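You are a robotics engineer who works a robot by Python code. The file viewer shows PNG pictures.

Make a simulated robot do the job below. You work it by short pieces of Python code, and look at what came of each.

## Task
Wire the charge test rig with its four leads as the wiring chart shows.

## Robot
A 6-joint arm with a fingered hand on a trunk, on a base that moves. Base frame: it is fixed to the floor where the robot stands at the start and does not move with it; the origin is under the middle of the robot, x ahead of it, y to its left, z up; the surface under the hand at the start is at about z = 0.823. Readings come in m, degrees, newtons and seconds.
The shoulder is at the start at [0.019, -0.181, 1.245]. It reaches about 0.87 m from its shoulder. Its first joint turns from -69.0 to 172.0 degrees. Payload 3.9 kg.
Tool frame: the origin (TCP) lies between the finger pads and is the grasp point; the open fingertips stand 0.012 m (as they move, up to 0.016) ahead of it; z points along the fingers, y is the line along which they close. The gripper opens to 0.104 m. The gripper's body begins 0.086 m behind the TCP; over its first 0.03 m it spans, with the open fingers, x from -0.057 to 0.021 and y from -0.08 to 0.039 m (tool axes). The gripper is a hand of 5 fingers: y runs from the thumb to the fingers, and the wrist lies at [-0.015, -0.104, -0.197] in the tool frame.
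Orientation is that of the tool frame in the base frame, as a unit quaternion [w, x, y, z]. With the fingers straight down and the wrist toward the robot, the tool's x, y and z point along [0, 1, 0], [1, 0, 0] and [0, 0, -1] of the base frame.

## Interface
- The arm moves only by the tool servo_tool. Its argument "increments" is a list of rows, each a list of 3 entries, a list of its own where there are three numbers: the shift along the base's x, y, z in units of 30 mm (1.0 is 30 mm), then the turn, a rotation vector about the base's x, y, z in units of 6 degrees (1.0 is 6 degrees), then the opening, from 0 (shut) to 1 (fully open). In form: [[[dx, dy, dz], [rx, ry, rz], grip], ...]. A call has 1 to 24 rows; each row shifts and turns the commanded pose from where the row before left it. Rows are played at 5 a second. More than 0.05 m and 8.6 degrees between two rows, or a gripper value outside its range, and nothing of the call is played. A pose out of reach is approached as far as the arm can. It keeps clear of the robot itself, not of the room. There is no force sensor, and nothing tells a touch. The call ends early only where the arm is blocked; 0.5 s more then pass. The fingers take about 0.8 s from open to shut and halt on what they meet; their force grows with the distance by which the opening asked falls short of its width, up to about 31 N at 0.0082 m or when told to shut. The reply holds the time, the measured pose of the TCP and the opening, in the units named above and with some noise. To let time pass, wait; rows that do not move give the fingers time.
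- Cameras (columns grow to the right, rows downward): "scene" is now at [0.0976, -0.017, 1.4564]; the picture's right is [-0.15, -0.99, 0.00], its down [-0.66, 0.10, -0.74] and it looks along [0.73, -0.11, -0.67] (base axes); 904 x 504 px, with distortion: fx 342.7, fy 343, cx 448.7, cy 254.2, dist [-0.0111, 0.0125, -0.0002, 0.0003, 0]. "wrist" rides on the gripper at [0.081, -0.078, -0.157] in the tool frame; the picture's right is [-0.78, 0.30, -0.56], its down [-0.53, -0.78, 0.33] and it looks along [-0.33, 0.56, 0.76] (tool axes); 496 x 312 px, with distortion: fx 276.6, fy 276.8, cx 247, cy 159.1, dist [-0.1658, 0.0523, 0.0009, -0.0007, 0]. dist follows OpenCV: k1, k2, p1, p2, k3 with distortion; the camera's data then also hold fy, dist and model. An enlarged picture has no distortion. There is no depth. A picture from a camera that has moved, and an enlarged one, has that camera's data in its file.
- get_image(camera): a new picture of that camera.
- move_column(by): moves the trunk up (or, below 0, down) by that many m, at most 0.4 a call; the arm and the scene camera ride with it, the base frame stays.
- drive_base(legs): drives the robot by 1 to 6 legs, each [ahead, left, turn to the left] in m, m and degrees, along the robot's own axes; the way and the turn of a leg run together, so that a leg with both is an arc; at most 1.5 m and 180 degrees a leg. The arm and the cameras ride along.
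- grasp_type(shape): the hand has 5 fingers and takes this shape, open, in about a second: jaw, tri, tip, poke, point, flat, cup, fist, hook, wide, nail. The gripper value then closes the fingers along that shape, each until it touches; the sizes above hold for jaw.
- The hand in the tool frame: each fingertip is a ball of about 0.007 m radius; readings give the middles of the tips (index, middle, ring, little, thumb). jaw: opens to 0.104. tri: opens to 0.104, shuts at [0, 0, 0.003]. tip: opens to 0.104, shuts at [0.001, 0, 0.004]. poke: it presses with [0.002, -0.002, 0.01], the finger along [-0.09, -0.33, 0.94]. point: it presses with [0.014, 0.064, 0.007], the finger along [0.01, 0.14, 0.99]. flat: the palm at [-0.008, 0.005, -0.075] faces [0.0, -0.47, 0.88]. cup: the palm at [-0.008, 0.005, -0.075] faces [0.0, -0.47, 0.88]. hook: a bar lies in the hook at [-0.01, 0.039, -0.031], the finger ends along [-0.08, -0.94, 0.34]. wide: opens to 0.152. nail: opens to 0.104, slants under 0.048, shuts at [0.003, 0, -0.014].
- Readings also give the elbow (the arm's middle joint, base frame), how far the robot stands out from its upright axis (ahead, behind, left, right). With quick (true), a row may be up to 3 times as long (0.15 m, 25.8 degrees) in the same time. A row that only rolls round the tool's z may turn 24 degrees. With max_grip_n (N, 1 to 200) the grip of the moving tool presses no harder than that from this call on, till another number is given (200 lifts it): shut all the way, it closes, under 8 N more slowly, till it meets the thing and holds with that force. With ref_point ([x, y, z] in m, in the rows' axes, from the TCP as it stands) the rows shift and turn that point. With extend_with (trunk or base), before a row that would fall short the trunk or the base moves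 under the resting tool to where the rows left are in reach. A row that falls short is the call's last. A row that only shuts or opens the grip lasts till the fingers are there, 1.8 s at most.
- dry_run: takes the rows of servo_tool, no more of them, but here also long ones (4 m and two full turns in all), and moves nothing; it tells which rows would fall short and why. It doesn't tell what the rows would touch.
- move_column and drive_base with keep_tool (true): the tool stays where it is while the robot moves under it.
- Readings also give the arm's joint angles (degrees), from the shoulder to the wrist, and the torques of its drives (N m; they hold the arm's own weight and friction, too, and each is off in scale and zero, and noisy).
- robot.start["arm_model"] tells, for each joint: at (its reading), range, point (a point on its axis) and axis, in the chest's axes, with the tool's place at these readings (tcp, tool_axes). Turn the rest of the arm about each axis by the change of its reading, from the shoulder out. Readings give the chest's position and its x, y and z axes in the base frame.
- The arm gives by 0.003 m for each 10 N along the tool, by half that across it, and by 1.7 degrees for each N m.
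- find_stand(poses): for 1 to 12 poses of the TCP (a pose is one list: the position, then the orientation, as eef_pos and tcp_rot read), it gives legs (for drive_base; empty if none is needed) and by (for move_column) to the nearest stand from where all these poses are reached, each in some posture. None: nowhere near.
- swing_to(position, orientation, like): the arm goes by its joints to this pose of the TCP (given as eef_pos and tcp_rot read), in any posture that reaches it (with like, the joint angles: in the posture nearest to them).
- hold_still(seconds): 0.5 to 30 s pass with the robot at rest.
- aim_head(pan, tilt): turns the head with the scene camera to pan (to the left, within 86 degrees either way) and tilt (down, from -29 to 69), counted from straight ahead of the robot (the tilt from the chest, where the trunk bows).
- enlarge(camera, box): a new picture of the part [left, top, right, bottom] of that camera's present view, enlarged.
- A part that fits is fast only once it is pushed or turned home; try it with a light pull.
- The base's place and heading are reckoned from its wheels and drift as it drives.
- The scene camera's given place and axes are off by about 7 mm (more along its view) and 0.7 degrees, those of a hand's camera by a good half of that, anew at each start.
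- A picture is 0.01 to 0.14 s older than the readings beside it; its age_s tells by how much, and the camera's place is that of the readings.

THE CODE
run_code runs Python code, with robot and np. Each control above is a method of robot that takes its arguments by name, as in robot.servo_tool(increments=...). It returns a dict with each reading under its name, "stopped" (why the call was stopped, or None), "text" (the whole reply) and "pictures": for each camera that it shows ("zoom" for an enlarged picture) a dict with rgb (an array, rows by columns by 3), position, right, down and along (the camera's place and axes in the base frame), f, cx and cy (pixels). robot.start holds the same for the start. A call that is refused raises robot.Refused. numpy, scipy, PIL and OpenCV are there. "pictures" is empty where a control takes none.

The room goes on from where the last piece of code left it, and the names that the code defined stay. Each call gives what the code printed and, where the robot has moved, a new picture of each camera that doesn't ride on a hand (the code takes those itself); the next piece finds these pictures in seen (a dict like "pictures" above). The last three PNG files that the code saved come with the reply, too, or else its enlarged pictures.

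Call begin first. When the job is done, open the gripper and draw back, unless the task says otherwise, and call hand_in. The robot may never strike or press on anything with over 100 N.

Request:
begin()

```text
The code runs in /workdir/runs/start0.
time_s: 0.0
eef_pos: [0.4992, -0.1839, 1.0655]
tcp_rot: [-0.002, 0.707, 0.707, 0.001]
grip_width: 0.1035
shape: jaw
fingertips: [[0.0064, 0.0577, 0.0031], [-0.0117, 0.059, 0.0042], [-0.028, 0.0593, 0.0006], [-0.0427, 0.0564, -0.0188], [0.0002, -0.0596, 0.0018]]
joint angles: [40.0, 19.6, 0.0, 115.2, -158.4, 114.8, -171.0]
joint torques: [13.8, 3.14, -0.13, 3.58, 0.31, -0.69, 0.07]
elbow: [0.2356, -0.2894, 1.0183]
trunk travel left (down, up): [-0.349, 0.108]
robot x, y, heading: [0.0062, 0.0037, -0.2]
stands out: [0.575, 0.284, 0.284, 0.358]
chest position: [-0.0207, -0.0033, 1.246]
chest axes: [[0.9994, 0.0001, -0.0336], [0.0, 1.0, 0.0025], [0.0336, -0.0025, 0.9994]]
head pan, tilt: [-8.4, 40.2]
at 0 s; pictures: scene
```

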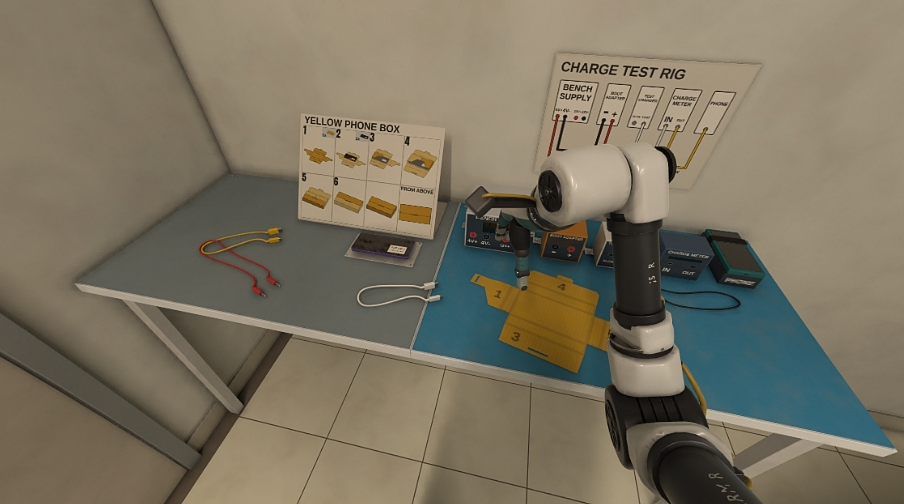

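```python
import json
s=robot.start
for k,v in s.items():
    if k not in('pictures','text'): print(k,v)
print({k:{kk:(vv if kk!='rgb' else vv.shape) for kk,vv in v.items()} for k,v in s['pictures'].items()})
from PIL import Image
r=robot.enlarge(camera='scene',box=[520,40,780,200]); Image.fromarray(r['pictures']['zoom']['rgb']).save('a.png')
print(r['text'])
r=robot.enlarge(camera='scene',box=[170,200,470,330]); Image.fromarray(r['pictures']['zoom']['rgb']).save('b.png')
r=robot.get_image(camera='wrist'); Image.fromarray(r['pictures']['wrist']['rgb']).save('c.png')
print({k:{kk:(vv if kk!='rgb' else vv.shape) for kk,vv in v.items()} for k,v in r['pictures'].items()})
```

```text
stopped None
time_s 0.0
eef_pos [0.4992, -0.1839, 1.0655]
tcp_rot [-0.002, 0.707, 0.707, 0.001]
grip_width 0.1035
shape jaw
fingertips [[0.0064, 0.0577, 0.0031], [-0.0117, 0.059, 0.0042], [-0.028, 0.0593, 0.0006], [-0.0427, 0.0564, -0.0188], [0.0002, -0.0596, 0.0018]]
joint angles [40.0, 19.6, 0.0, 115.2, -158.4, 114.8, -171.0]
joint torques [13.8, 3.14, -0.13, 3.58, 0.31, -0.69, 0.07]
elbow [0.2356, -0.2894, 1.0183]
trunk travel left (down, up) [-0.349, 0.108]
robot x, y, heading [0.0062, 0.0037, -0.2]
stands out [0.575, 0.284, 0.284, 0.358]
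chest position [-0.0207, -0.0033, 1.246]
chest axes [[0.9994, 0.0001, -0.0336], [0.0, 1.0, 0.0025], [0.0336, -0.0025, 0.9994]]
head pan, tilt [-8.4, 40.2]
arm_model {'at': [39.96, 19.58, 0.0, 115.23, -158.42, 114.76, -171.02], 'range': [[-66.0, 170.0], [-23.0, 147.0], [0.0, 0.0], [2.0, 144.0], [-164.0, 164.0], [-115.0, 115.0], [-172.0, 172.0]], 'point': [[0.0383, -0.1085, 0.0013], [0.0383, -0.1782, 0.0015], [0.0985, -0.2117, -0.0701], [0.2617, -0.2897, -0.2178], [0.33, -0.2847, -0.1428], [0.412, -0.1938, 0.0341], [0.4466, -0.194, -0.0087]], 'axis': [[-0.0001, -1.0, 0.0025], [-0.7657, -0.0015, -0.6432], [0.0, 0.0, 0.0], [-0.2156, -0.9415, 0.2589], [0.4343, 0.145, 0.889], [-0.1211, 0.9874, -0.1019], [0.6286, -0.0031, -0.7777]], 'slides': [False, False, False, False, False, False, False], 'tcp': [0.5231, -0.1796, -0.1596], 'tool_axes': [[0.0003, 1.0, -0.0038], [0.9994, -0.0001, 0.034], [0.034, -0.0038, -0.9994]]}
{'scene': {'position': array([ 0.0976, -0.017 ,  1.4564]), 'right': array([-0.1469, -0.9892,  0.0025]), 'down': array([-0.6635,  0.0966, -0.7419]), 'along': array([ 0.7336, -0.1106, -0.6705]), 'f': 342.7, 'cx': 448.7, 'cy': 254.2, 'fy': 343.0, 'dist': array([-0.0111,  0.0125, -0.0002,  0.0003,  0.    ]), 'model': 'radial', 'age_s': 0.023, 'rgb': (504, 904, 3)}, 'wrist': {'position': array([ 0.4219, -0.1043,  1.2226]), 'right': array([ 0.2967, -0.7765,  0.556 ]), 'down': array([-0.7774, -0.5345, -0.3316]), 'along': array([ 0.5547, -0.3338, -0.7621]), 'f': 276.6, 'cx': 247.0, 'cy': 159.1, 'fy': 276.8, 'dist': array([-0.1658,  0.0523,  0.0009, -0.0007,  0.    ]), 'model': 'radial', 'age_s': 0.016, 'rgb': (312, 496, 3)}}
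3.16 times; it has an f, cx and cy of its own
{'wrist': {'position': array([ 0.4219, -0.1043,  1.2226]), 'right': array([ 0.2967, -0.7765,  0.556 ]), 'down': array([-0.7774, -0.5345, -0.3316]), 'along': array([ 0.5547, -0.3338, -0.7621]), 'f': 276.6, 'cx': 247.0, 'cy': 159.1, 'fy': 276.8, 'dist': array([-0.1658,  0.0523,  0.0009, -0.0007,  0.    ]), 'model': 'radial', 'age_s': 0.016, 'rgb': (312, 496, 3)}}
at 0 s; pictures: a.png, b.png, c.png
```

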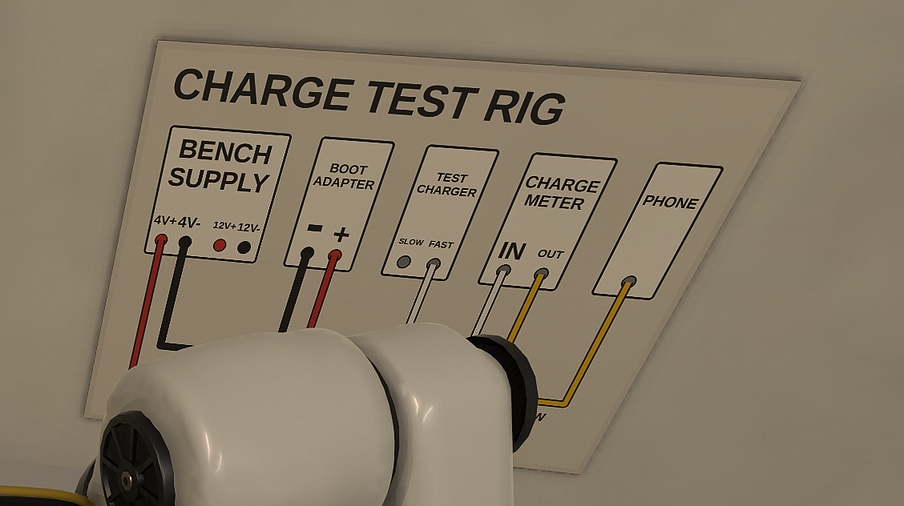

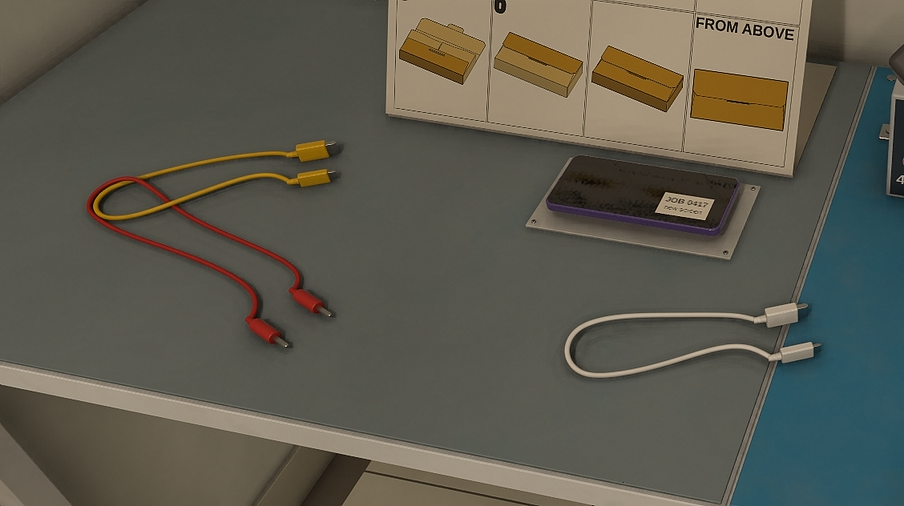

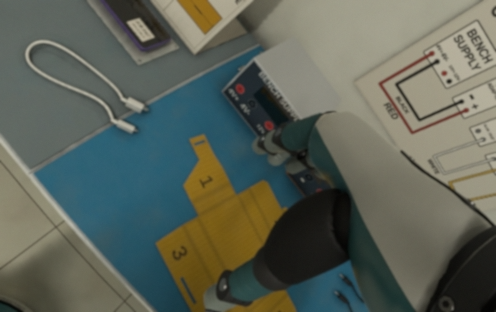

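```python
import time, cv2
from scipy.spatial.transform import Rotation as Rot
from PIL import Image, ImageDraw
np.set_printoptions(precision=4,suppress=True,linewidth=150)
def q2R(q): return Rot.from_quat([q[1],q[2],q[3],q[0]]).as_matrix()
def R2q(R):
    q=Rot.from_matrix(R).as_quat(); return [float(q[3]),float(q[0]),float(q[1]),float(q[2])]
S={'r':robot.start,'grip':1.0}
def upd(r):
    if 'eef_pos' in r: S['r']=r
    if r.get('stopped'): print('STOPPED',r['stopped'])
    return r
def pose(): return np.array(S['r']['eef_pos']), q2R(S['r']['tcp_rot'])
def st():
    r=S['r']; print('t',r['time_s'],'pos',r['eef_pos'],'q',r['tcp_rot'],'w',r['grip_width'],'J',r['joint angles'],'base',r['robot x, y, heading'],'col',r['trunk travel left (down, up)'])
def save(p,name,scale=1):
    im=Image.fromarray(p['rgb'] if isinstance(p,dict) else p)
    if scale!=1: im=im.resize((int(im.width*scale),int(im.height*scale)),Image.BICUBIC)
    im.save(name)
def Kd(c):
    K=np.array([[c['f'],0,c['cx']],[0,c.get('fy',c['f']),c['cy']],[0,0,1.]]); d=np.array(c.get('dist',np.zeros(5)),float) if c.get('dist') is not None else np.zeros(5)
    return K,d
def camR(c): return np.array([c['right'],c['down'],c['along']]).T
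def ray(c,u,v):
    K,d=Kd(c); x=cv2.undistortPointsIter(np.array([[[u,v]]],float),K,d,None,None,(3,100,1e-9))[0,0]
    D=camR(c)@np.array([x[0],x[1],1.]); return np.array(c['position']),D/np.linalg.norm(D)
def onz(c,u,v,z):
    o,D=ray(c,u,v); return o+D*(z-o[2])/D[2]
def proj(c,P):
    K,d=Kd(c); X=(np.atleast_2d(P)-c['position'])@camR(c)
    return cv2.projectPoints(X.astype(float),np.zeros(3),np.zeros(3),K,d)[0][:,0]
def tri(obs):
    A=np.zeros((3,3));b=np.zeros(3)
    rs=[ray(*o) for o in obs]
    for o,D in rs:
        M=np.eye(3)-np.outer(D,D);A+=M;b+=M@o
    P=np.linalg.solve(A,b)
    return P,[float(np.linalg.norm(np.cross(P-o,D))) for o,D in rs]
def zoom(cam,box,name=None):
    r=robot.enlarge(camera=cam,box=[int(b) for b in box]); p=r['pictures']['zoom']
    if name: save(p,name)
    return p
def img(cam,name=None,scale=1):
    p=robot.get_image(camera=cam)['pictures'][cam]
    if name: save(p,name,scale)
    return p
def rows_to(p0,R0,p1,R1,g,step=0.03,ang=6.,nmin=1):
    dp=np.array(p1)-p0; rv=Rot.from_matrix(R1@R0.T).as_rotvec(degrees=True)
    n=max(nmin,int(np.ceil(max(np.linalg.norm(dp)/step,np.linalg.norm(rv)/ang))))
    return [[(dp/n/0.03).tolist(),(rv/n/6).tolist(),float(g)] for i in range(n)]
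def play(rows,**k):
    for i in range(0,len(rows),24):
        r=upd(robot.servo_tool(increments=rows[i:i+24],**k))
        if r.get('stopped'): break
    return r
def go(p=None,R=None,g=None,step=0.03,ang=6.,**k):
    p0,R0=pose()
    if p is None:p=p0
    if R is None:R=R0
    if g is not None:S['grip']=g
    r=play(rows_to(p0,R0,p,R,S['grip'],step,ang),**k)
    return r
R0=np.array([[0,1,0],[1,0,0],[0,0,-1.]]).T
def Rz(a): return Rot.from_euler('z',a,degrees=True).as_matrix()
def Ry(a): return Rot.from_euler('y',a,degrees=True).as_matrix()
def Rx(a): return Rot.from_euler('x',a,degrees=True).as_matrix()
p,R=pose()
print(robot.dry_run(increments=rows_to(p,R,[0.35,-0.55,1.05],Rz(-30)@R0,1))['text'])
```

```text
would fall short: row 8, 9, 10, 11, 12, 13, 14 (row 8: the arm can't take that pose from this posture; short by 0.014 m and 1.0 degrees; the last pose is in reach with the trunk moved by -0.3 m; with extend_with the robot looks for a place from which the rows are in reach)
fingertips at the last pose, as now bent (base frame): [[0.401, -0.574, 1.049], [0.394, -0.59, 1.048], [0.385, -0.604, 1.052], [0.376, -0.616, 1.071], [0.297, -0.521, 1.05]]
at 0 s; pictures: scene
```

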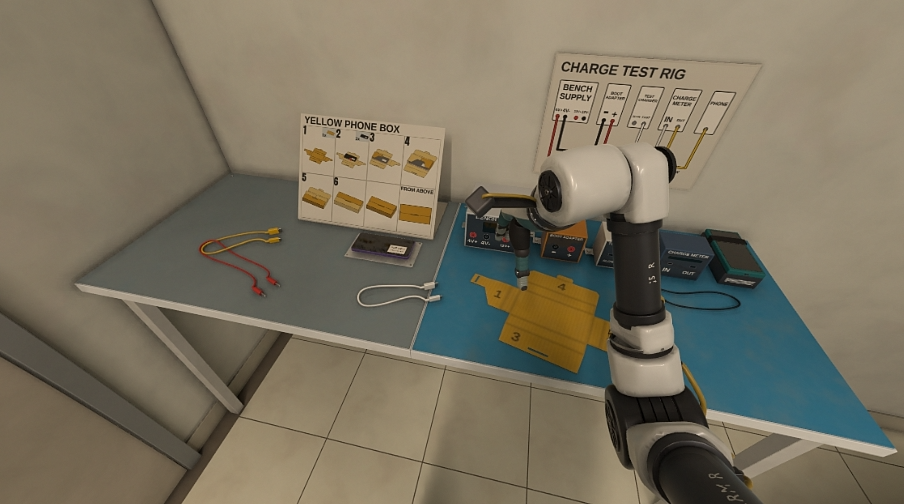

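```python
AM=robot.start['arm_model']
JA=np.array(AM['at']);JR=np.array(AM['range']);JP=np.array(AM['point']);JX=np.array(AM['axis'])
T0p=np.array(AM['tcp']);T0R=np.array(AM['tool_axes']).T
idx=[0,1,3,4,5,6]
def rodr(a,t):
    a=a/np.linalg.norm(a);K=np.array([[0,-a[2],a[1]],[a[2],0,-a[0]],[-a[1],a[0],0]]);return np.eye(3)+np.sin(t)*K+(1-np.cos(t))*K@K
def fk_chest(q,full=False):
    R=np.eye(3);t=np.zeros(3);pts=[];axs=[]
    for i in idx:
        pts.append(R@JP[i]+t);axs.append(R@JX[i])
        Ri=rodr(JX[i],np.radians(q[i]-JA[i]));ti=JP[i]-Ri@JP[i]
        t=R@ti+t;R=R@Ri
    if full: return R@T0p+t,R@T0R,np.array(pts),np.array(axs)
    return R@T0p+t,R@T0R
def chest(r=None):
    r=r or S['r'];return np.array(r['chest position']),np.array(r['chest axes']).T
def fk(q,ch=None):
    c,C=ch or chest();p,R=fk_chest(q);return c+C@p,C@R
def ik(p,R,q0,ch=None,it=60):
    c,C=ch or chest();pt=C.T@(np.array(p)-c);Rt=C.T@R;q=np.array(q0,float)
    for k in range(it):
        pp,RR,pts,axs=fk_chest(q,True)
        e=np.r_[pt-pp,0.3*Rot.from_matrix(Rt@RR.T).as_rotvec()]
        if np.linalg.norm(e)<2e-4:break
        J=np.vstack([np.cross(axs,pp-pts).T,0.3*axs.T])
        dq=np.degrees(J.T@np.linalg.solve(J@J.T+1e-4*np.eye(6),e))
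        m=np.abs(dq).max()
        if m>20:dq*=20/m
        q[idx]+=dq;q=np.clip(q,JR[:,0],JR[:,1])
    return q,np.linalg.norm(e)
def margin(q): return float(np.min(np.minimum(q-JR[:,0],JR[:,1]-q)[idx]))
rng=np.random.default_rng(0)
def ikall(p,R,ch=None,n=14):
    out=[]
    for k in range(n):
        q0=rng.uniform(JR[:,0],JR[:,1]) if k else S['r']['joint angles']
        q,e=ik(p,R,q0,ch)
        if e<1e-3 and not any(np.abs(q-o).max()<3 for o in out): out.append(q)
    return out
print(fk(S['r']['joint angles']),pose())
p,R=pose()
print(R.T@(chest()[1]@JX[6]), [R.T@(chest()[0]+chest()[1]@JP[i]-p) for i in (4,5,6)])
for P in ([0.5,-0.18,1.06],[0.5,-0.18,0.85],[0.35,-0.5,0.95],[0.6,-0.18,0.85]):
  for tilt in (0,20,40,60):
    print(P,tilt,[np.round(q).tolist() for q in ikall(P,Ry(-tilt)@R0)])
```

```text
(array([ 0.4967, -0.1826,  1.0686]), array([[ 0.0006,  0.9999, -0.0001],
       [ 1.    , -0.0005, -0.0012],
       [-0.0012, -0.0001, -1.    ]])) (array([ 0.4992, -0.1839,  1.0655]), array([[ 0.    ,  1.    , -0.0014],
       [ 1.    ,  0.    ,  0.0042],
       [ 0.0042, -0.0014, -1.    ]]))
[-0.0045  0.6032  0.7975] [array([-0.1036, -0.1949, -0.0262]), array([-0.0124, -0.1073, -0.2002]), array([-0.0127, -0.0741, -0.1563])]
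[0.5, -0.18, 1.06] 0 [[39.0, 19.0, 0.0, 115.0, -159.0, 113.0, -172.0]]
[0.5, -0.18, 1.06] 20 [[26.0, 26.0, 0.0, 128.0, -159.0, 92.0, -165.0], [26.0, -17.0, 0.0, 129.0, -14.0, -95.0, -11.0]]
[0.5, -0.18, 1.06] 40 [[11.0, -20.0, 0.0, 136.0, -8.0, -66.0, -15.0]]
[0.5, -0.18, 1.06] 60 [[-3.0, -18.0, 0.0, 134.0, 6.0, -34.0, -23.0]]
[0.5, -0.18, 0.85] 0 [[14.0, -10.0, 0.0, 106.0, -9.0, -81.0, -3.0]]
[0.5, -0.18, 0.85] 20 [[1.0, -11.0, 0.0, 112.0, -7.0, -55.0, -5.0]]
[0.5, -0.18, 0.85] 40 [[-8.0, -11.0, 0.0, 110.0, -2.0, -23.0, -9.0]]
[0.5, -0.18, 0.85] 60 [[-10.0, -8.0, 0.0, 95.0, -11.0, 14.0, 3.0]]
[0.35, -0.5, 0.95] 0 []
[0.35, -0.5, 0.95] 20 []
[0.35, -0.5, 0.95] 40 []
[0.35, -0.5, 0.95] 60 []
[0.6, -0.18, 0.85] 0 [[30.0, -7.0, 0.0, 82.0, -7.0, -73.0, 1.0]]
[0.6, -0.18, 0.85] 20 [[18.0, -8.0, 0.0, 91.0, -8.0, -50.0, -0.0]]
[0.6, -0.18, 0.85] 40 [[9.0, -8.0, 0.0, 90.0, -8.0, -20.0, -0.0]]
[0.6, -0.18, 0.85] 60 [[7.0, -7.0, 0.0, 80.0, -1.0, 12.0, -6.0]]
at 0 s; pictures: none, as the robot has not moved
```

```python
c=robot.start['pictures']['scene']
for n,(u,v) in dict(backL=(232,174),backM=(460,203),frontL=(76,285),frontM=(412,349),frontR=(895,449),supplyFL=(464,246),adaptFL=(541,256),adaptFR=(580,263),meterFR=(697,280),phoneFL=(717,281),phoneFR=(760,287),white1=(430,286),white2=(433,298),red1=(272,282),red2=(259,292),yel1=(274,231),yel2=(274,240),black=(740,302)).items():
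    print(n,onz(c,u,v,0.823))
for P,t in (([0.45,-0.18,1.06],30),([0.45,-0.18,1.0],30),([0.42,-0.18,1.06],20)):
    print(P,t,[np.round(q).tolist() for q in ikall(P,Ry(-t)@R0,n=30)])
```

```text
backL [1.3464 0.6112 0.823 ]
backM [ 1.0345 -0.1954  0.823 ]
frontL [0.8111 0.8138 0.823 ]
frontM [ 0.5067 -0.0009  0.823 ]
frontR [ 0.2029 -0.7881  0.823 ]
supplyFL [ 0.8186 -0.1694  0.823 ]
adaptFL [ 0.7468 -0.3711  0.823 ]
adaptFR [ 0.7049 -0.4654  0.823 ]
meterFR [ 0.6018 -0.7348  0.823 ]
phoneFL [ 0.5913 -0.7828  0.823 ]
phoneFR [ 0.5574 -0.8735  0.823 ]
white1 [ 0.6802 -0.0578  0.823 ]
white2 [ 0.6401 -0.0608  0.823 ]
red1 [0.7513 0.3365 0.823 ]
red2 [0.7208 0.3604 0.823 ]
yel1 [0.9675 0.3788 0.823 ]
yel2 [0.9238 0.3693 0.823 ]
black [ 0.521 -0.787  0.823]
[0.45, -0.18, 1.06] 30 [[13.0, 37.0, 0.0, 142.0, -160.0, 81.0, -151.0], [-41.0, 142.0, 0.0, 143.0, -13.0, -69.0, 148.0]]
[0.45, -0.18, 1.0] 30 [[2.0, -22.0, 0.0, 139.0, -9.0, -71.0, -18.0], [-54.0, 147.0, 0.0, 138.0, -18.0, -76.0, 155.0]]
[0.42, -0.18, 1.06] 20 [[19.0, 38.0, 0.0, 142.0, -151.0, 95.0, -151.0]]
at 0 s; pictures: none, as the robot has not moved
```

```python
Rt=Ry(-30)@R0
P=[0.52,-0.18,1.05]
qs=ikall(P,Rt,n=30);print([np.round(q).tolist() for q in qs])
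q=[q for q in qs if abs(q[4])<60 and q[1]<60][0]
r=upd(robot.swing_to(position=P,orientation=R2q(Rt),like=q.tolist()));print(r['text'])
```

```text
[[19.0, 26.0, 0.0, 128.0, -163.0, 75.0, -164.0], [19.0, -17.0, 0.0, 129.0, -11.0, -78.0, -11.0]]
Traceback (most recent call last):
  File "code5", line 6, in <module>
    r=upd(robot.swing_to(position=P,orientation=R2q(Rt),like=q.tolist()));print(r['text'])
          ~~~~~~~~~~~~~~^^^^^^^^^^^^^^^^^^^^^^^^^^^^^^^^^^^^^^^^^^^^^^^^
Refused: it found no way there; nothing moved
at 0 s; pictures: scene
```

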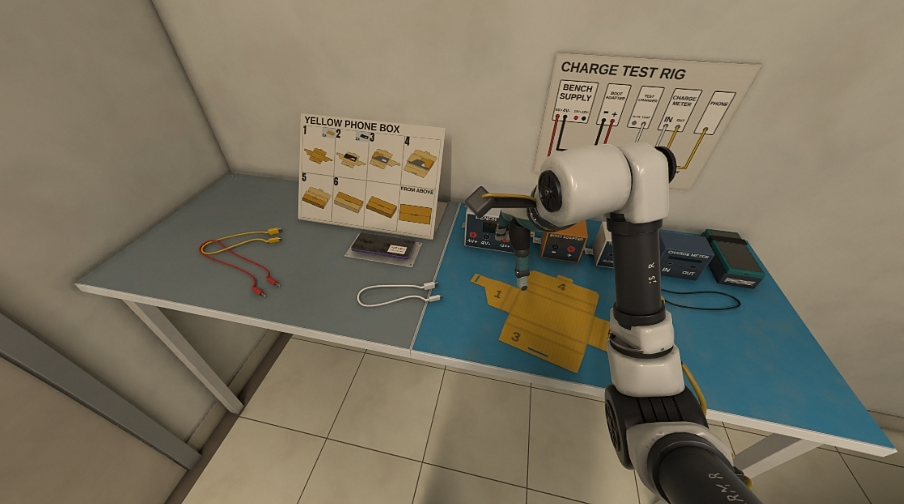

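```python
qa=np.array(S['r']['joint angles'])
for qb in ([10,10,0,110,-155,15,-160],[0,5,0,110,-150,15,-155],[0,5,0,115,-150,15,-155]):
    qb=np.array(qb,float)
    for s in np.linspace(0,1,5):
        p,R=fk(qa+(qb-qa)*s);print(p,R[:,2])
    qc=qb.copy();qc[4]=-10;qc[5]=-15;qc[6]=-15
    print('flip')
    for s in np.linspace(0,1,5):
        p,R=fk(qb+(qc-qb)*s);print(p,R[:,2],R[:,1])
    print()
```

```text
[ 0.4967 -0.1826  1.0686] [-0.0001 -0.0012 -1.    ]
[ 0.5493 -0.147   1.0554] [ 0.267   0.1425 -0.953 ]
[ 0.5813 -0.1181  1.057 ] [ 0.5054  0.2902 -0.8126]
[ 0.5911 -0.1034  1.069 ] [ 0.7013  0.3995 -0.5904]
[ 0.5776 -0.1065  1.0851] [ 0.8437  0.4371 -0.3117]
flip
[ 0.5776 -0.1065  1.0851] [ 0.8437  0.4371 -0.3117] [ 0.4843 -0.3692  0.7931]
[ 0.536  -0.1234  1.1915] [0.5679 0.6951 0.4408] [ 0.7538 -0.6543  0.0606]
[ 0.5248 -0.226   1.2318] [0.4237 0.0413 0.9048] [ 0.9039  0.0439 -0.4253]
[ 0.5545 -0.3095  1.1727] [ 0.6347 -0.614   0.4692] [0.678  0.7338 0.0429]
[ 0.5911 -0.2981  1.0784] [ 0.8835 -0.3647 -0.2938] [0.4409 0.4365 0.7842]

[ 0.4967 -0.1826  1.0686] [-0.0001 -0.0012 -1.    ]
[ 0.538  -0.1324  1.0347] [ 0.2177  0.193  -0.9567]
[ 0.5577 -0.0915  1.0166] [ 0.413   0.395  -0.8206]
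[ 0.5576 -0.0725  1.0108] [ 0.5918  0.536  -0.602 ]
[ 0.5378 -0.081   1.0102] [ 0.7555  0.562  -0.3366]
flip
[ 0.5378 -0.081   1.0102] [ 0.7555  0.562  -0.3366] [ 0.6379 -0.5142  0.5733]
[ 0.5172 -0.1188  1.1146] [0.6192 0.6301 0.4685] [ 0.7716 -0.5987 -0.2146]
[ 0.5153 -0.224   1.1386] [ 0.5781 -0.0837  0.8116] [ 0.8116  0.1606 -0.5616]
[ 0.5342 -0.2964  1.0672] [ 0.7121 -0.6478  0.2705] [0.6685 0.7434 0.0203]
[ 0.553  -0.2761  0.9721] [ 0.8181 -0.327  -0.4729] [0.5715 0.3726 0.7311]

[ 0.4967 -0.1826  1.0686] [-0.0001 -0.0012 -1.    ]
[ 0.536  -0.1304  1.0415] [ 0.2367  0.1915 -0.9525]
[ 0.5529 -0.0877  1.0336] [ 0.4441  0.3964 -0.8034]
[ 0.5496 -0.0678  1.0404] [ 0.6243  0.5411 -0.5634]
[ 0.5267 -0.0773  1.0534] [ 0.7776  0.5679 -0.2698]
flip
[ 0.5267 -0.0773  1.0534] [ 0.7776  0.5679 -0.2698] [ 0.5896 -0.5096  0.6266]
[ 0.4974 -0.1153  1.1555] [0.5714 0.6345 0.5205] [ 0.7918 -0.5927 -0.1467]
[ 0.4942 -0.2205  1.1793] [ 0.5061 -0.0798  0.8587] [ 0.8561  0.1671 -0.489 ]
[ 0.5198 -0.2927  1.1098] [ 0.6908 -0.6426  0.3314] [0.6586 0.7484 0.0782]
[ 0.5466 -0.2722  1.0167] [ 0.8585 -0.3205 -0.4001] [0.503  0.3765 0.7779]
at 0 s; pictures: none, as the robot has not moved
```

```python
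def swingq(q):
    q=np.array(q,float);p,R=fk(q)
    r=upd(robot.swing_to(position=p.tolist(),orientation=R2q(R),like=q.tolist()));st();return r
for q in ([5,8,0,115,-150,30,-155],[5,5,0,115,-85,15,-85],[5,3,0,115,-80,-15,-85],[5,0,0,115,-15,-25,-15]):
    swingq(q)
```

```text
Traceback (most recent call last):
  File "code7", line 6, in <module>
    swingq(q)
    ~~~~~~^^^
  File "code7", line 4, in swingq
    r=upd(robot.swing_to(position=p.tolist(),orientation=R2q(R),like=q.tolist()));st();return r
          ~~~~~~~~~~~~~~^^^^^^^^^^^^^^^^^^^^^^^^^^^^^^^^^^^^^^^^^^^^^^^^^^^^^^^^
Refused: it found no way there; nothing moved
at 0 s; pictures: scene
```

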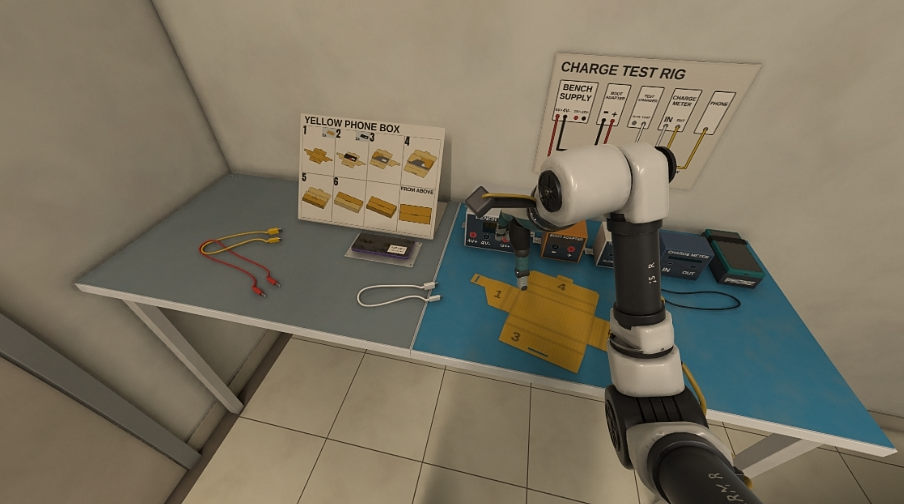

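```python
def rows_q(qs,g=None):
    rows=[];p0,R0_=fk(qs[0])
    for q in qs[1:]:
        p,R=fk(q);rows.append([((p-p0)/0.03).tolist(),(Rot.from_matrix(R@R0_.T).as_rotvec(degrees=True)/6).tolist(),S['grip'] if g is None else g]);p0,R0_=p,R
    return rows
qa=np.array(S['r']['joint angles'])
for qb in ([5,8,0,115,-150,30,-155],[15,20,0,110,-150,30,-155],[25,20,0,100,-150,30,-155],[20,25,0,100,-130,30,-135]):
    qb=np.array(qb,float)
    print(qb,fk(qb)[0],robot.dry_run(increments=rows_q([qa+(qb-qa)*s for s in np.linspace(0,1,20)]))['text'])
```

```text
[   5.    8.    0.  115. -150.   30. -155.] [ 0.5378 -0.0688  1.0383] every row is in reach
fingertips at the last pose, as now bent (base frame): [[0.582, -0.086, 1.073], [0.586, -0.098, 1.061], [0.586, -0.112, 1.051], [0.575, -0.134, 1.048], [0.498, -0.046, 1.002]]
[  15.   20.    0.  110. -150.   30. -155.] [ 0.5869 -0.1347  1.0773] every row is in reach
fingertips at the last pose, as now bent (base frame): [[0.627, -0.146, 1.118], [0.631, -0.16, 1.109], [0.632, -0.176, 1.103], [0.619, -0.197, 1.103], [0.552, -0.118, 1.033]]
[  25.   20.    0.  100. -150.   30. -155.] [ 0.6436 -0.1639  1.1067] every row is in reach
fingertips at the last pose, as now bent (base frame): [[0.682, -0.178, 1.148], [0.686, -0.192, 1.139], [0.686, -0.208, 1.132], [0.672, -0.228, 1.132], [0.61, -0.144, 1.063]]
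[  20.   25.    0.  100. -130.   30. -135.] [ 0.6068 -0.158   1.1022] every row is in reach
fingertips at the last pose, as now bent (base frame): [[0.655, -0.185, 1.124], [0.658, -0.192, 1.109], [0.657, -0.202, 1.094], [0.645, -0.221, 1.085], [0.563, -0.127, 1.081]]
at 0 s; pictures: scene
```

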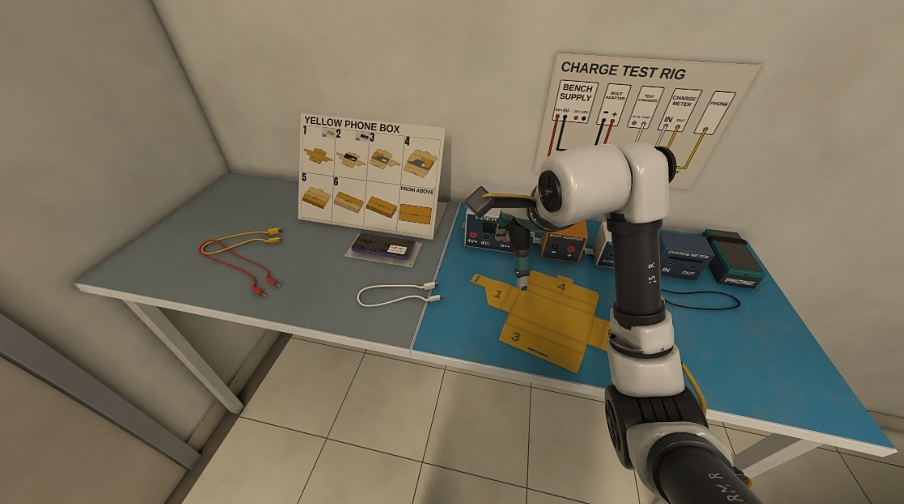

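```python
def goq(qb,n=20):
    qa=np.array(S['r']['joint angles']);qb=np.array(qb,float)
    r=play(rows_q([qa+(qb-qa)*s for s in np.linspace(0,1,n+1)]));st();return r
def dryq(qb,n=20):
    qa=np.array(S['r']['joint angles']);qb=np.array(qb,float)
    print(robot.dry_run(increments=rows_q([qa+(qb-qa)*s for s in np.linspace(0,1,n+1)]))['text'])
goq([12,20,0,110,-150,30,-155])
dryq([12,20,0,110,-60,30,-65])
```

```text
t 5.1 pos [0.579, -0.1359, 1.0463] q [0.078, 0.643, 0.591, 0.48] w 0.1036 J [12.2, 19.7, 0.0, 110.1, -150.1, 30.4, -155.1] base [0.0062, 0.0037, -0.2] col [-0.349, 0.108]
every row is in reach
fingertips at the last pose, as now bent (base frame): [[0.538, -0.14, 1.227], [0.526, -0.129, 1.231], [0.512, -0.119, 1.232], [0.492, -0.114, 1.219], [0.472, -0.225, 1.273]]
at 5 s; pictures: scene
```

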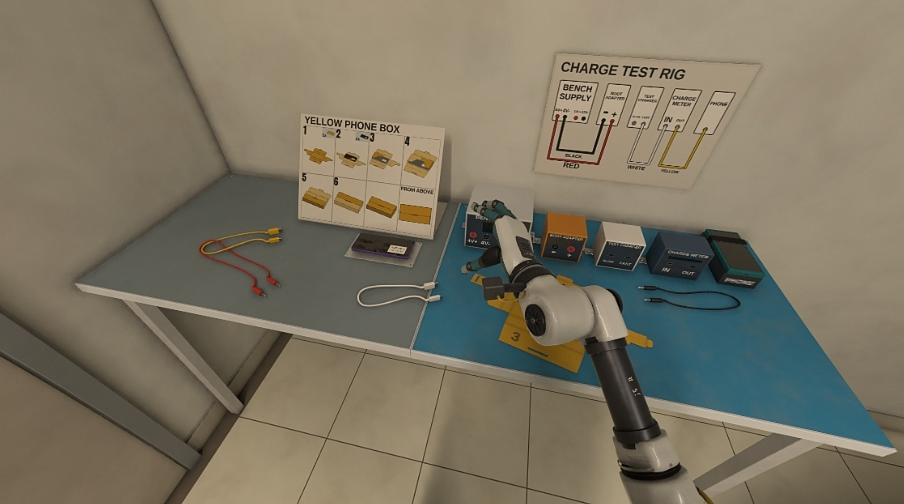

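```python
zoom('scene',[520,45,780,195],'a.png');zoom('scene',[520,200,660,280],'b.png');zoom('scene',[625,215,785,320],'c.png')
```

```text
at 5 s; pictures: a.png, b.png, c.png
```

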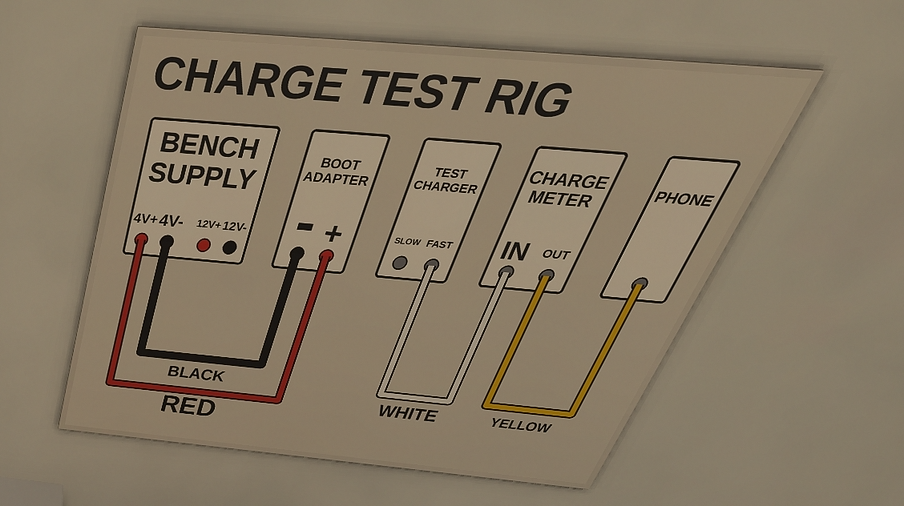

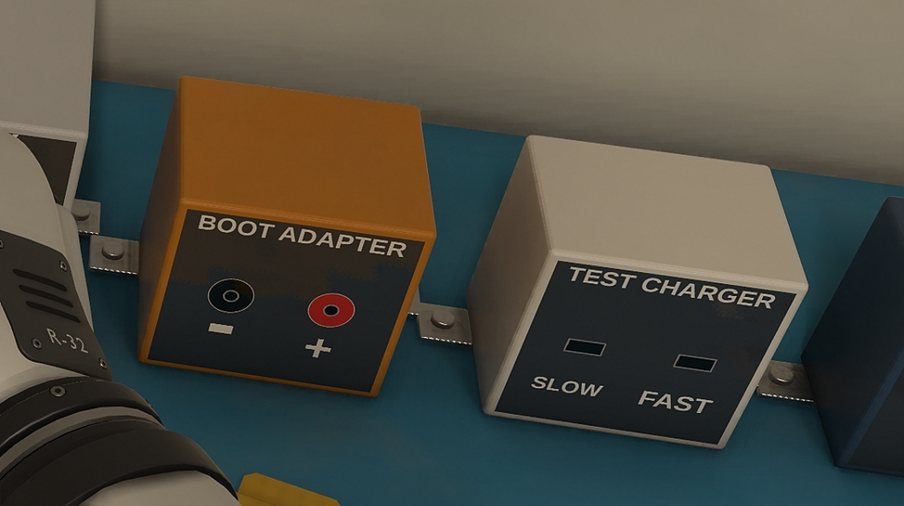

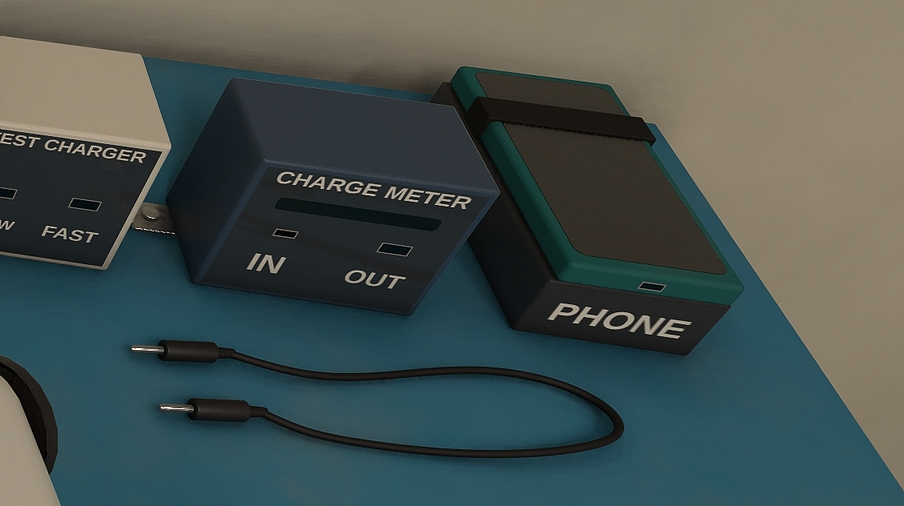

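```python
def Rw(yaw,th=0,roll=0):
    # tool x heads along yaw; fingers lean forward by th
    return Rz(yaw)@Rx(roll)@Ry(-th)@np.diag([1.,-1,-1])
t0=time.time()
for yaw in (90,45,0,-45,-90):
  for th in (0,25):
    print('yaw',yaw,'th',th)
    for P in ([0.5,0.0,0.84],[0.5,-0.2,0.84],[0.5,-0.4,0.84],[0.65,0.0,0.84],[0.65,-0.2,0.84],[0.65,-0.4,0.84]):
        print('  ',P,[np.round(q[idx]).astype(int).tolist() for q in ikall(P,Rw(yaw,th),n=10)])
print(time.time()-t0)
```

```text
yaw 90 th 0
   [0.5, 0.0, 0.84] []
   [0.5, -0.2, 0.84] []
   [0.5, -0.4, 0.84] [[11, 33, 98, 31, -69, 4]]
   [0.65, 0.0, 0.84] []
   [0.65, -0.2, 0.84] [[39, -3, 65, -4, -65, 2]]
   [0.65, -0.4, 0.84] [[47, 18, 49, 21, -60, -14]]
yaw 90 th 25
   [0.5, 0.0, 0.84] []
   [0.5, -0.2, 0.84] [[11, 12, 106, 31, -75, 14]]
   [0.5, -0.4, 0.84] [[13, 43, 87, 67, -62, 2], [16, 46, 62, -97, 58, 155]]
   [0.65, 0.0, 0.84] [[39, -16, 61, 4, -59, 13]]
   [0.65, -0.2, 0.84] [[41, 17, 48, -134, 57, 166], [39, 7, 64, 30, -65, 3]]
   [0.65, -0.4, 0.84] []
yaw 45 th 0
   [0.5, 0.0, 0.84] []
   [0.5, -0.2, 0.84] [[17, -17, 93, -42, -80, 42]]
   [0.5, -0.4, 0.84] [[16, 17, 94, -9, -81, 44]]
   [0.65, 0.0, 0.84] [[55, -19, 39, 136, 76, -117]]
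   [0.65, -0.2, 0.84] [[43, 1, 64, 155, 78, -136], [44, -10, 49, -38, -70, 57]]
   [0.65, -0.4, 0.84] [[48, 10, 44, -18, -62, 44]]
yaw 45 th 25
   [0.5, 0.0, 0.84] []
   [0.5, -0.2, 0.84] [[6, -10, 107, -20, -68, 50]]
   [0.5, -0.4, 0.84] [[4, 50, 91, -144, 51, -121], [3, 31, 102, 15, -61, 62]]
   [0.65, 0.0, 0.84] []
   [0.65, -0.2, 0.84] [[31, -6, 71, -19, -59, 58]]
   [0.65, -0.4, 0.84] [[36, 31, 54, -153, 48, -145], [36, 18, 62, 8, -53, 47]]
yaw 0 th 0
   [0.5, 0.0, 0.84] []
   [0.5, -0.2, 0.84] [[28, -17, 73, -53, -101, 88]]
   [0.5, -0.4, 0.84] [[29, 9, 75, -30, -98, 81]]
   [0.65, 0.0, 0.84] []
   [0.65, -0.2, 0.84] []
   [0.65, -0.4, 0.84] []
yaw 0 th 25
   [0.5, 0.0, 0.84] []
   [0.5, -0.2, 0.84] [[13, -22, 89, -60, -78, 99], [12, -8, 109, 135, 91, -94]]
   [0.5, -0.4, 0.84] [[13, 11, 93, -27, -81, 97]]
   [0.65, 0.0, 0.84] []
   [0.65, -0.2, 0.84] [[40, -4, 66, 138, 83, -82], [42, -13, 46, -53, -74, 115]]
   [0.65, -0.4, 0.84] [[41, 19, 59, 160, 73, -89], [43, 7, 47, -34, -65, 103]]
yaw -45 th 0
   [0.5, 0.0, 0.84] []
   [0.5, -0.2, 0.84] []
   [0.5, -0.4, 0.84] [[46, 8, 46, -24, -113, 123]]
   [0.65, 0.0, 0.84] []
   [0.65, -0.2, 0.84] []
   [0.65, -0.4, 0.84] []
yaw -45 th 25
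   [0.5, 0.0, 0.84] []
   [0.5, -0.2, 0.84] [[32, -20, 60, -58, -109, 145]]
   [0.5, -0.4, 0.84] [[31, 4, 66, -40, -104, 134]]
   [0.65, 0.0, 0.84] []
   [0.65, -0.2, 0.84] []
   [0.65, -0.4, 0.84] []
yaw -90 th 0
   [0.5, 0.0, 0.84] []
   [0.5, -0.2, 0.84] []
   [0.5, -0.4, 0.84] []
   [0.65, 0.0, 0.84] []
   [0.65, -0.2, 0.84] []
   [0.65, -0.4, 0.84] []
yaw -90 th 25
   [0.5, 0.0, 0.84] []
   [0.5, -0.2, 0.84] []
   [0.5, -0.4, 0.84] []
   [0.65, 0.0, 0.84] []
   [0.65, -0.2, 0.84] []
   [0.65, -0.4, 0.84] []
32.7851083278656
at 5 s; pictures: none, as the robot has not moved
```

```python
goq([12,20,0,110,-60,30,-65])
dryq([12,20,0,110,-60,-30,-65],12)
```

```text
Traceback (most recent call last):
  File "code12", line 2, in <module>
    goq([12,20,0,110,-60,30,-65])
    ~~~^^^^^^^^^^^^^^^^^^^^^^^^^^
  File "code9", line 4, in goq
    r=play(rows_q([qa+(qb-qa)*s for s in np.linspace(0,1,n+1)]));st();return r
  File "code2", line 55, in play
    r=upd(robot.servo_tool(increments=rows[i:i+24],**k))
          ~~~~~~~~~~~~~~~~^^^^^^^^^^^^^^^^^^^^^^^^^^^^^
Refused: row 1 steps farther than a row can; nothing moved
at 5 s; pictures: scene
```

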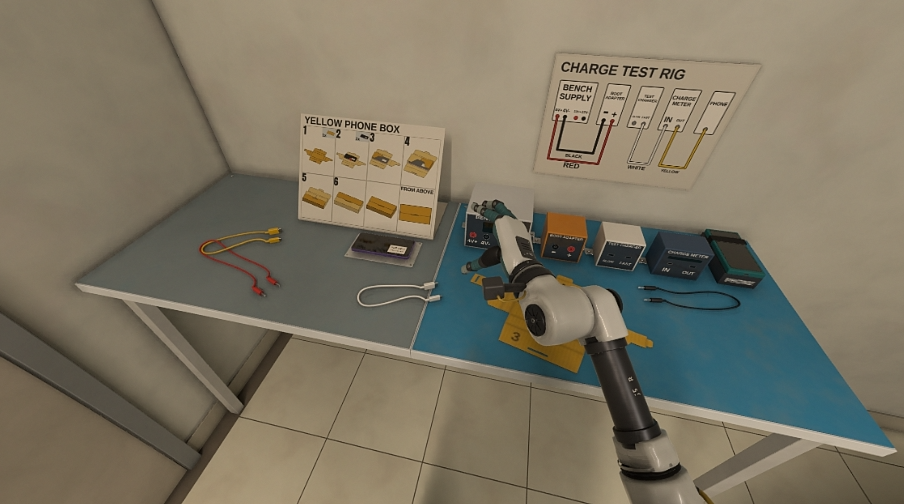

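```python
goq([12,20,0,110,-60,30,-65],36)
dryq([12,20,0,110,-60,-30,-65],12)
```

```text
t 13.2 pos [0.5033, -0.1819, 1.2487] q [0.919, -0.153, 0.182, -0.313] w 0.1036 J [11.8, 20.4, 0.0, 110.3, -60.4, 29.7, -64.3] base [0.0062, 0.0037, -0.2] col [-0.349, 0.108]
would fall short: row 8 (row 8: the arm can't take that pose from this posture; short by 0.007 m and 2.0 degrees; another posture of the arm reaches the last pose; with extend_with the robot looks for a place from which the rows are in reach)
fingertips at the last pose, as now bent (base frame): [[0.576, -0.393, 1.191], [0.578, -0.381, 1.203], [0.577, -0.366, 1.212], [0.569, -0.343, 1.21], [0.467, -0.413, 1.229]]
at 13 s; pictures: scene
```

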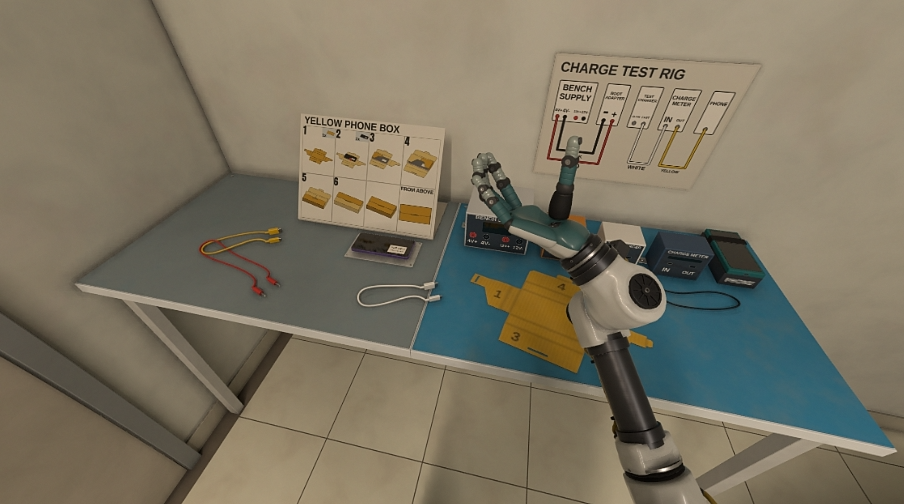

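```python
def grip(g,**k):
    S['grip']=float(g);return play([[[0,0,0],[0,0,0],float(g)]],**k)
ims=[];ims2=[]
for sh in ('tri','tip','nail','jaw'):
    r=upd(robot.grasp_type(shape=sh));print(sh,r['fingertips'])
    for g in (0.3,0.12):
        r=grip(g);print('  ',g,r['grip_width'],r['fingertips'])
    ims.append(cv2.resize(zoom('scene',[440,120,640,280])['rgb'],None,fx=0.7,fy=0.7));ims2.append(img('wrist')['rgb'])
save(np.vstack([np.hstack(ims[:2]),np.hstack(ims[2:])]),'a.png');save(np.vstack([np.hstack(ims2[:2]),np.hstack(ims2[2:])]),'b.png')
```

```text
tri [[0.0089, 0.0586, 0.0028], [-0.009, 0.0589, 0.0045], [-0.0249, -0.0071, -0.0514], [-0.037, -0.0083, -0.0571], [0.0002, -0.0596, 0.0018]]
   0.3 0.0292 [[0.007, 0.022, 0.0045], [-0.009, 0.021, 0.0038], [-0.0252, -0.0063, -0.0558], [-0.0363, -0.008, -0.062], [0.0006, -0.0196, 0.0032]]
   0.12 0.0119 [[0.0074, 0.0125, 0.0039], [-0.0087, 0.0132, 0.0039], [-0.0243, -0.0066, -0.0546], [-0.0371, -0.0083, -0.061], [0.0003, -0.0139, 0.0028]]
tip [[0.0003, 0.0578, 0.003], [-0.0098, -0.0042, -0.0446], [-0.0243, -0.0066, -0.0546], [-0.0371, -0.0083, -0.061], [-0.0005, -0.0584, 0.0019]]
   0.3 0.0313 [[0.0003, 0.023, 0.0036], [-0.0092, -0.0025, -0.0473], [-0.0243, -0.0066, -0.0546], [-0.0357, -0.008, -0.0611], [0.0004, -0.0233, 0.0029]]
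   0.12 0.0118 [[0.0023, 0.0043, 0.0008], [-0.0095, -0.0036, -0.0505], [-0.0248, -0.0069, -0.0577], [-0.0366, -0.0078, -0.064], [0.0011, -0.0066, 0.0012]]
nail [[0.0004, 0.0577, 0.0018], [-0.0087, -0.0026, -0.0477], [-0.025, -0.0072, -0.0549], [-0.0357, -0.0082, -0.0615], [0.0, -0.0596, 0.0015]]
   0.3 0.0311 [[0.0024, 0.0201, -0.0156], [-0.0084, -0.0038, -0.0469], [-0.0256, -0.0065, -0.0563], [-0.0357, -0.0082, -0.0615], [0.0009, -0.0221, -0.0161]]
   0.12 0.0133 [[0.0027, 0.0142, -0.0141], [-0.0084, -0.0038, -0.0469], [-0.0249, -0.0072, -0.0552], [-0.0357, -0.0082, -0.0615], [0.0031, -0.0135, -0.0155]]
jaw [[0.0057, 0.0563, 0.0025], [-0.0122, 0.0553, 0.0039], [-0.0286, 0.0529, 0.0013], [-0.0442, 0.0475, -0.0155], [0.0012, -0.0584, 0.0023]]
   0.3 0.0287 [[0.0059, 0.0215, 0.0038], [-0.0104, 0.0228, 0.0042], [-0.0272, 0.0232, 0.0], [-0.0429, 0.0261, -0.0112], [-0.0004, -0.024, 0.0031]]
   0.12 0.011 [[0.0059, 0.0133, 0.0035], [-0.0114, 0.0132, 0.0044], [-0.0284, 0.0137, -0.0005], [-0.0426, 0.016, -0.0121], [-0.0004, -0.0137, 0.0027]]
at 30 s; pictures: scene, a.png, b.png
```

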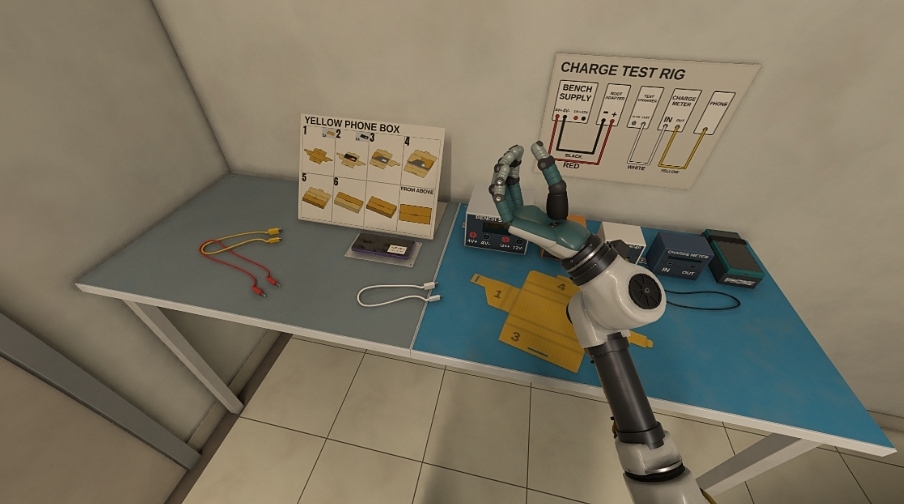

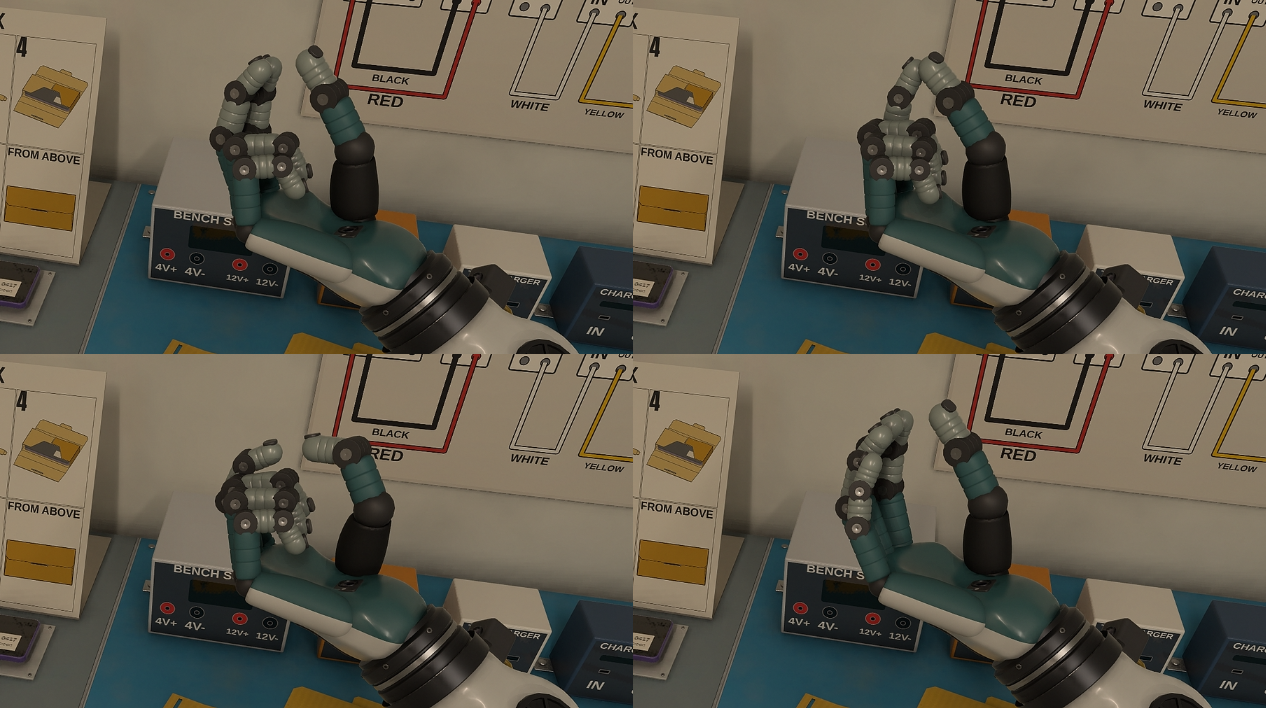

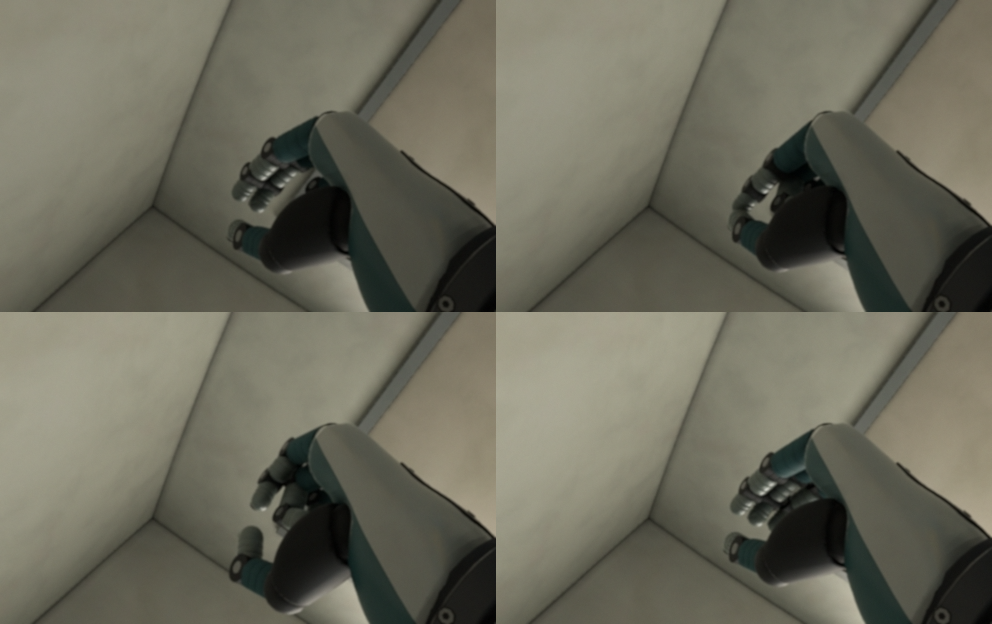

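```python
upd(robot.grasp_type(shape='tri'));grip(0.3)
try:
    swingq([12,20,0,110,-60,-25,-65])
except robot.Refused as e: print(e)
```

```text
t 37.5 pos [0.5268, -0.3797, 1.2202] q [0.705, 0.104, 0.368, -0.598] w 0.0328 J [-49.8, 137.0, 0.0, 116.5, -24.2, -100.9, 20.9] base [0.0062, 0.0037, -0.2] col [-0.349, 0.108]
at 37 s; pictures: scene
```

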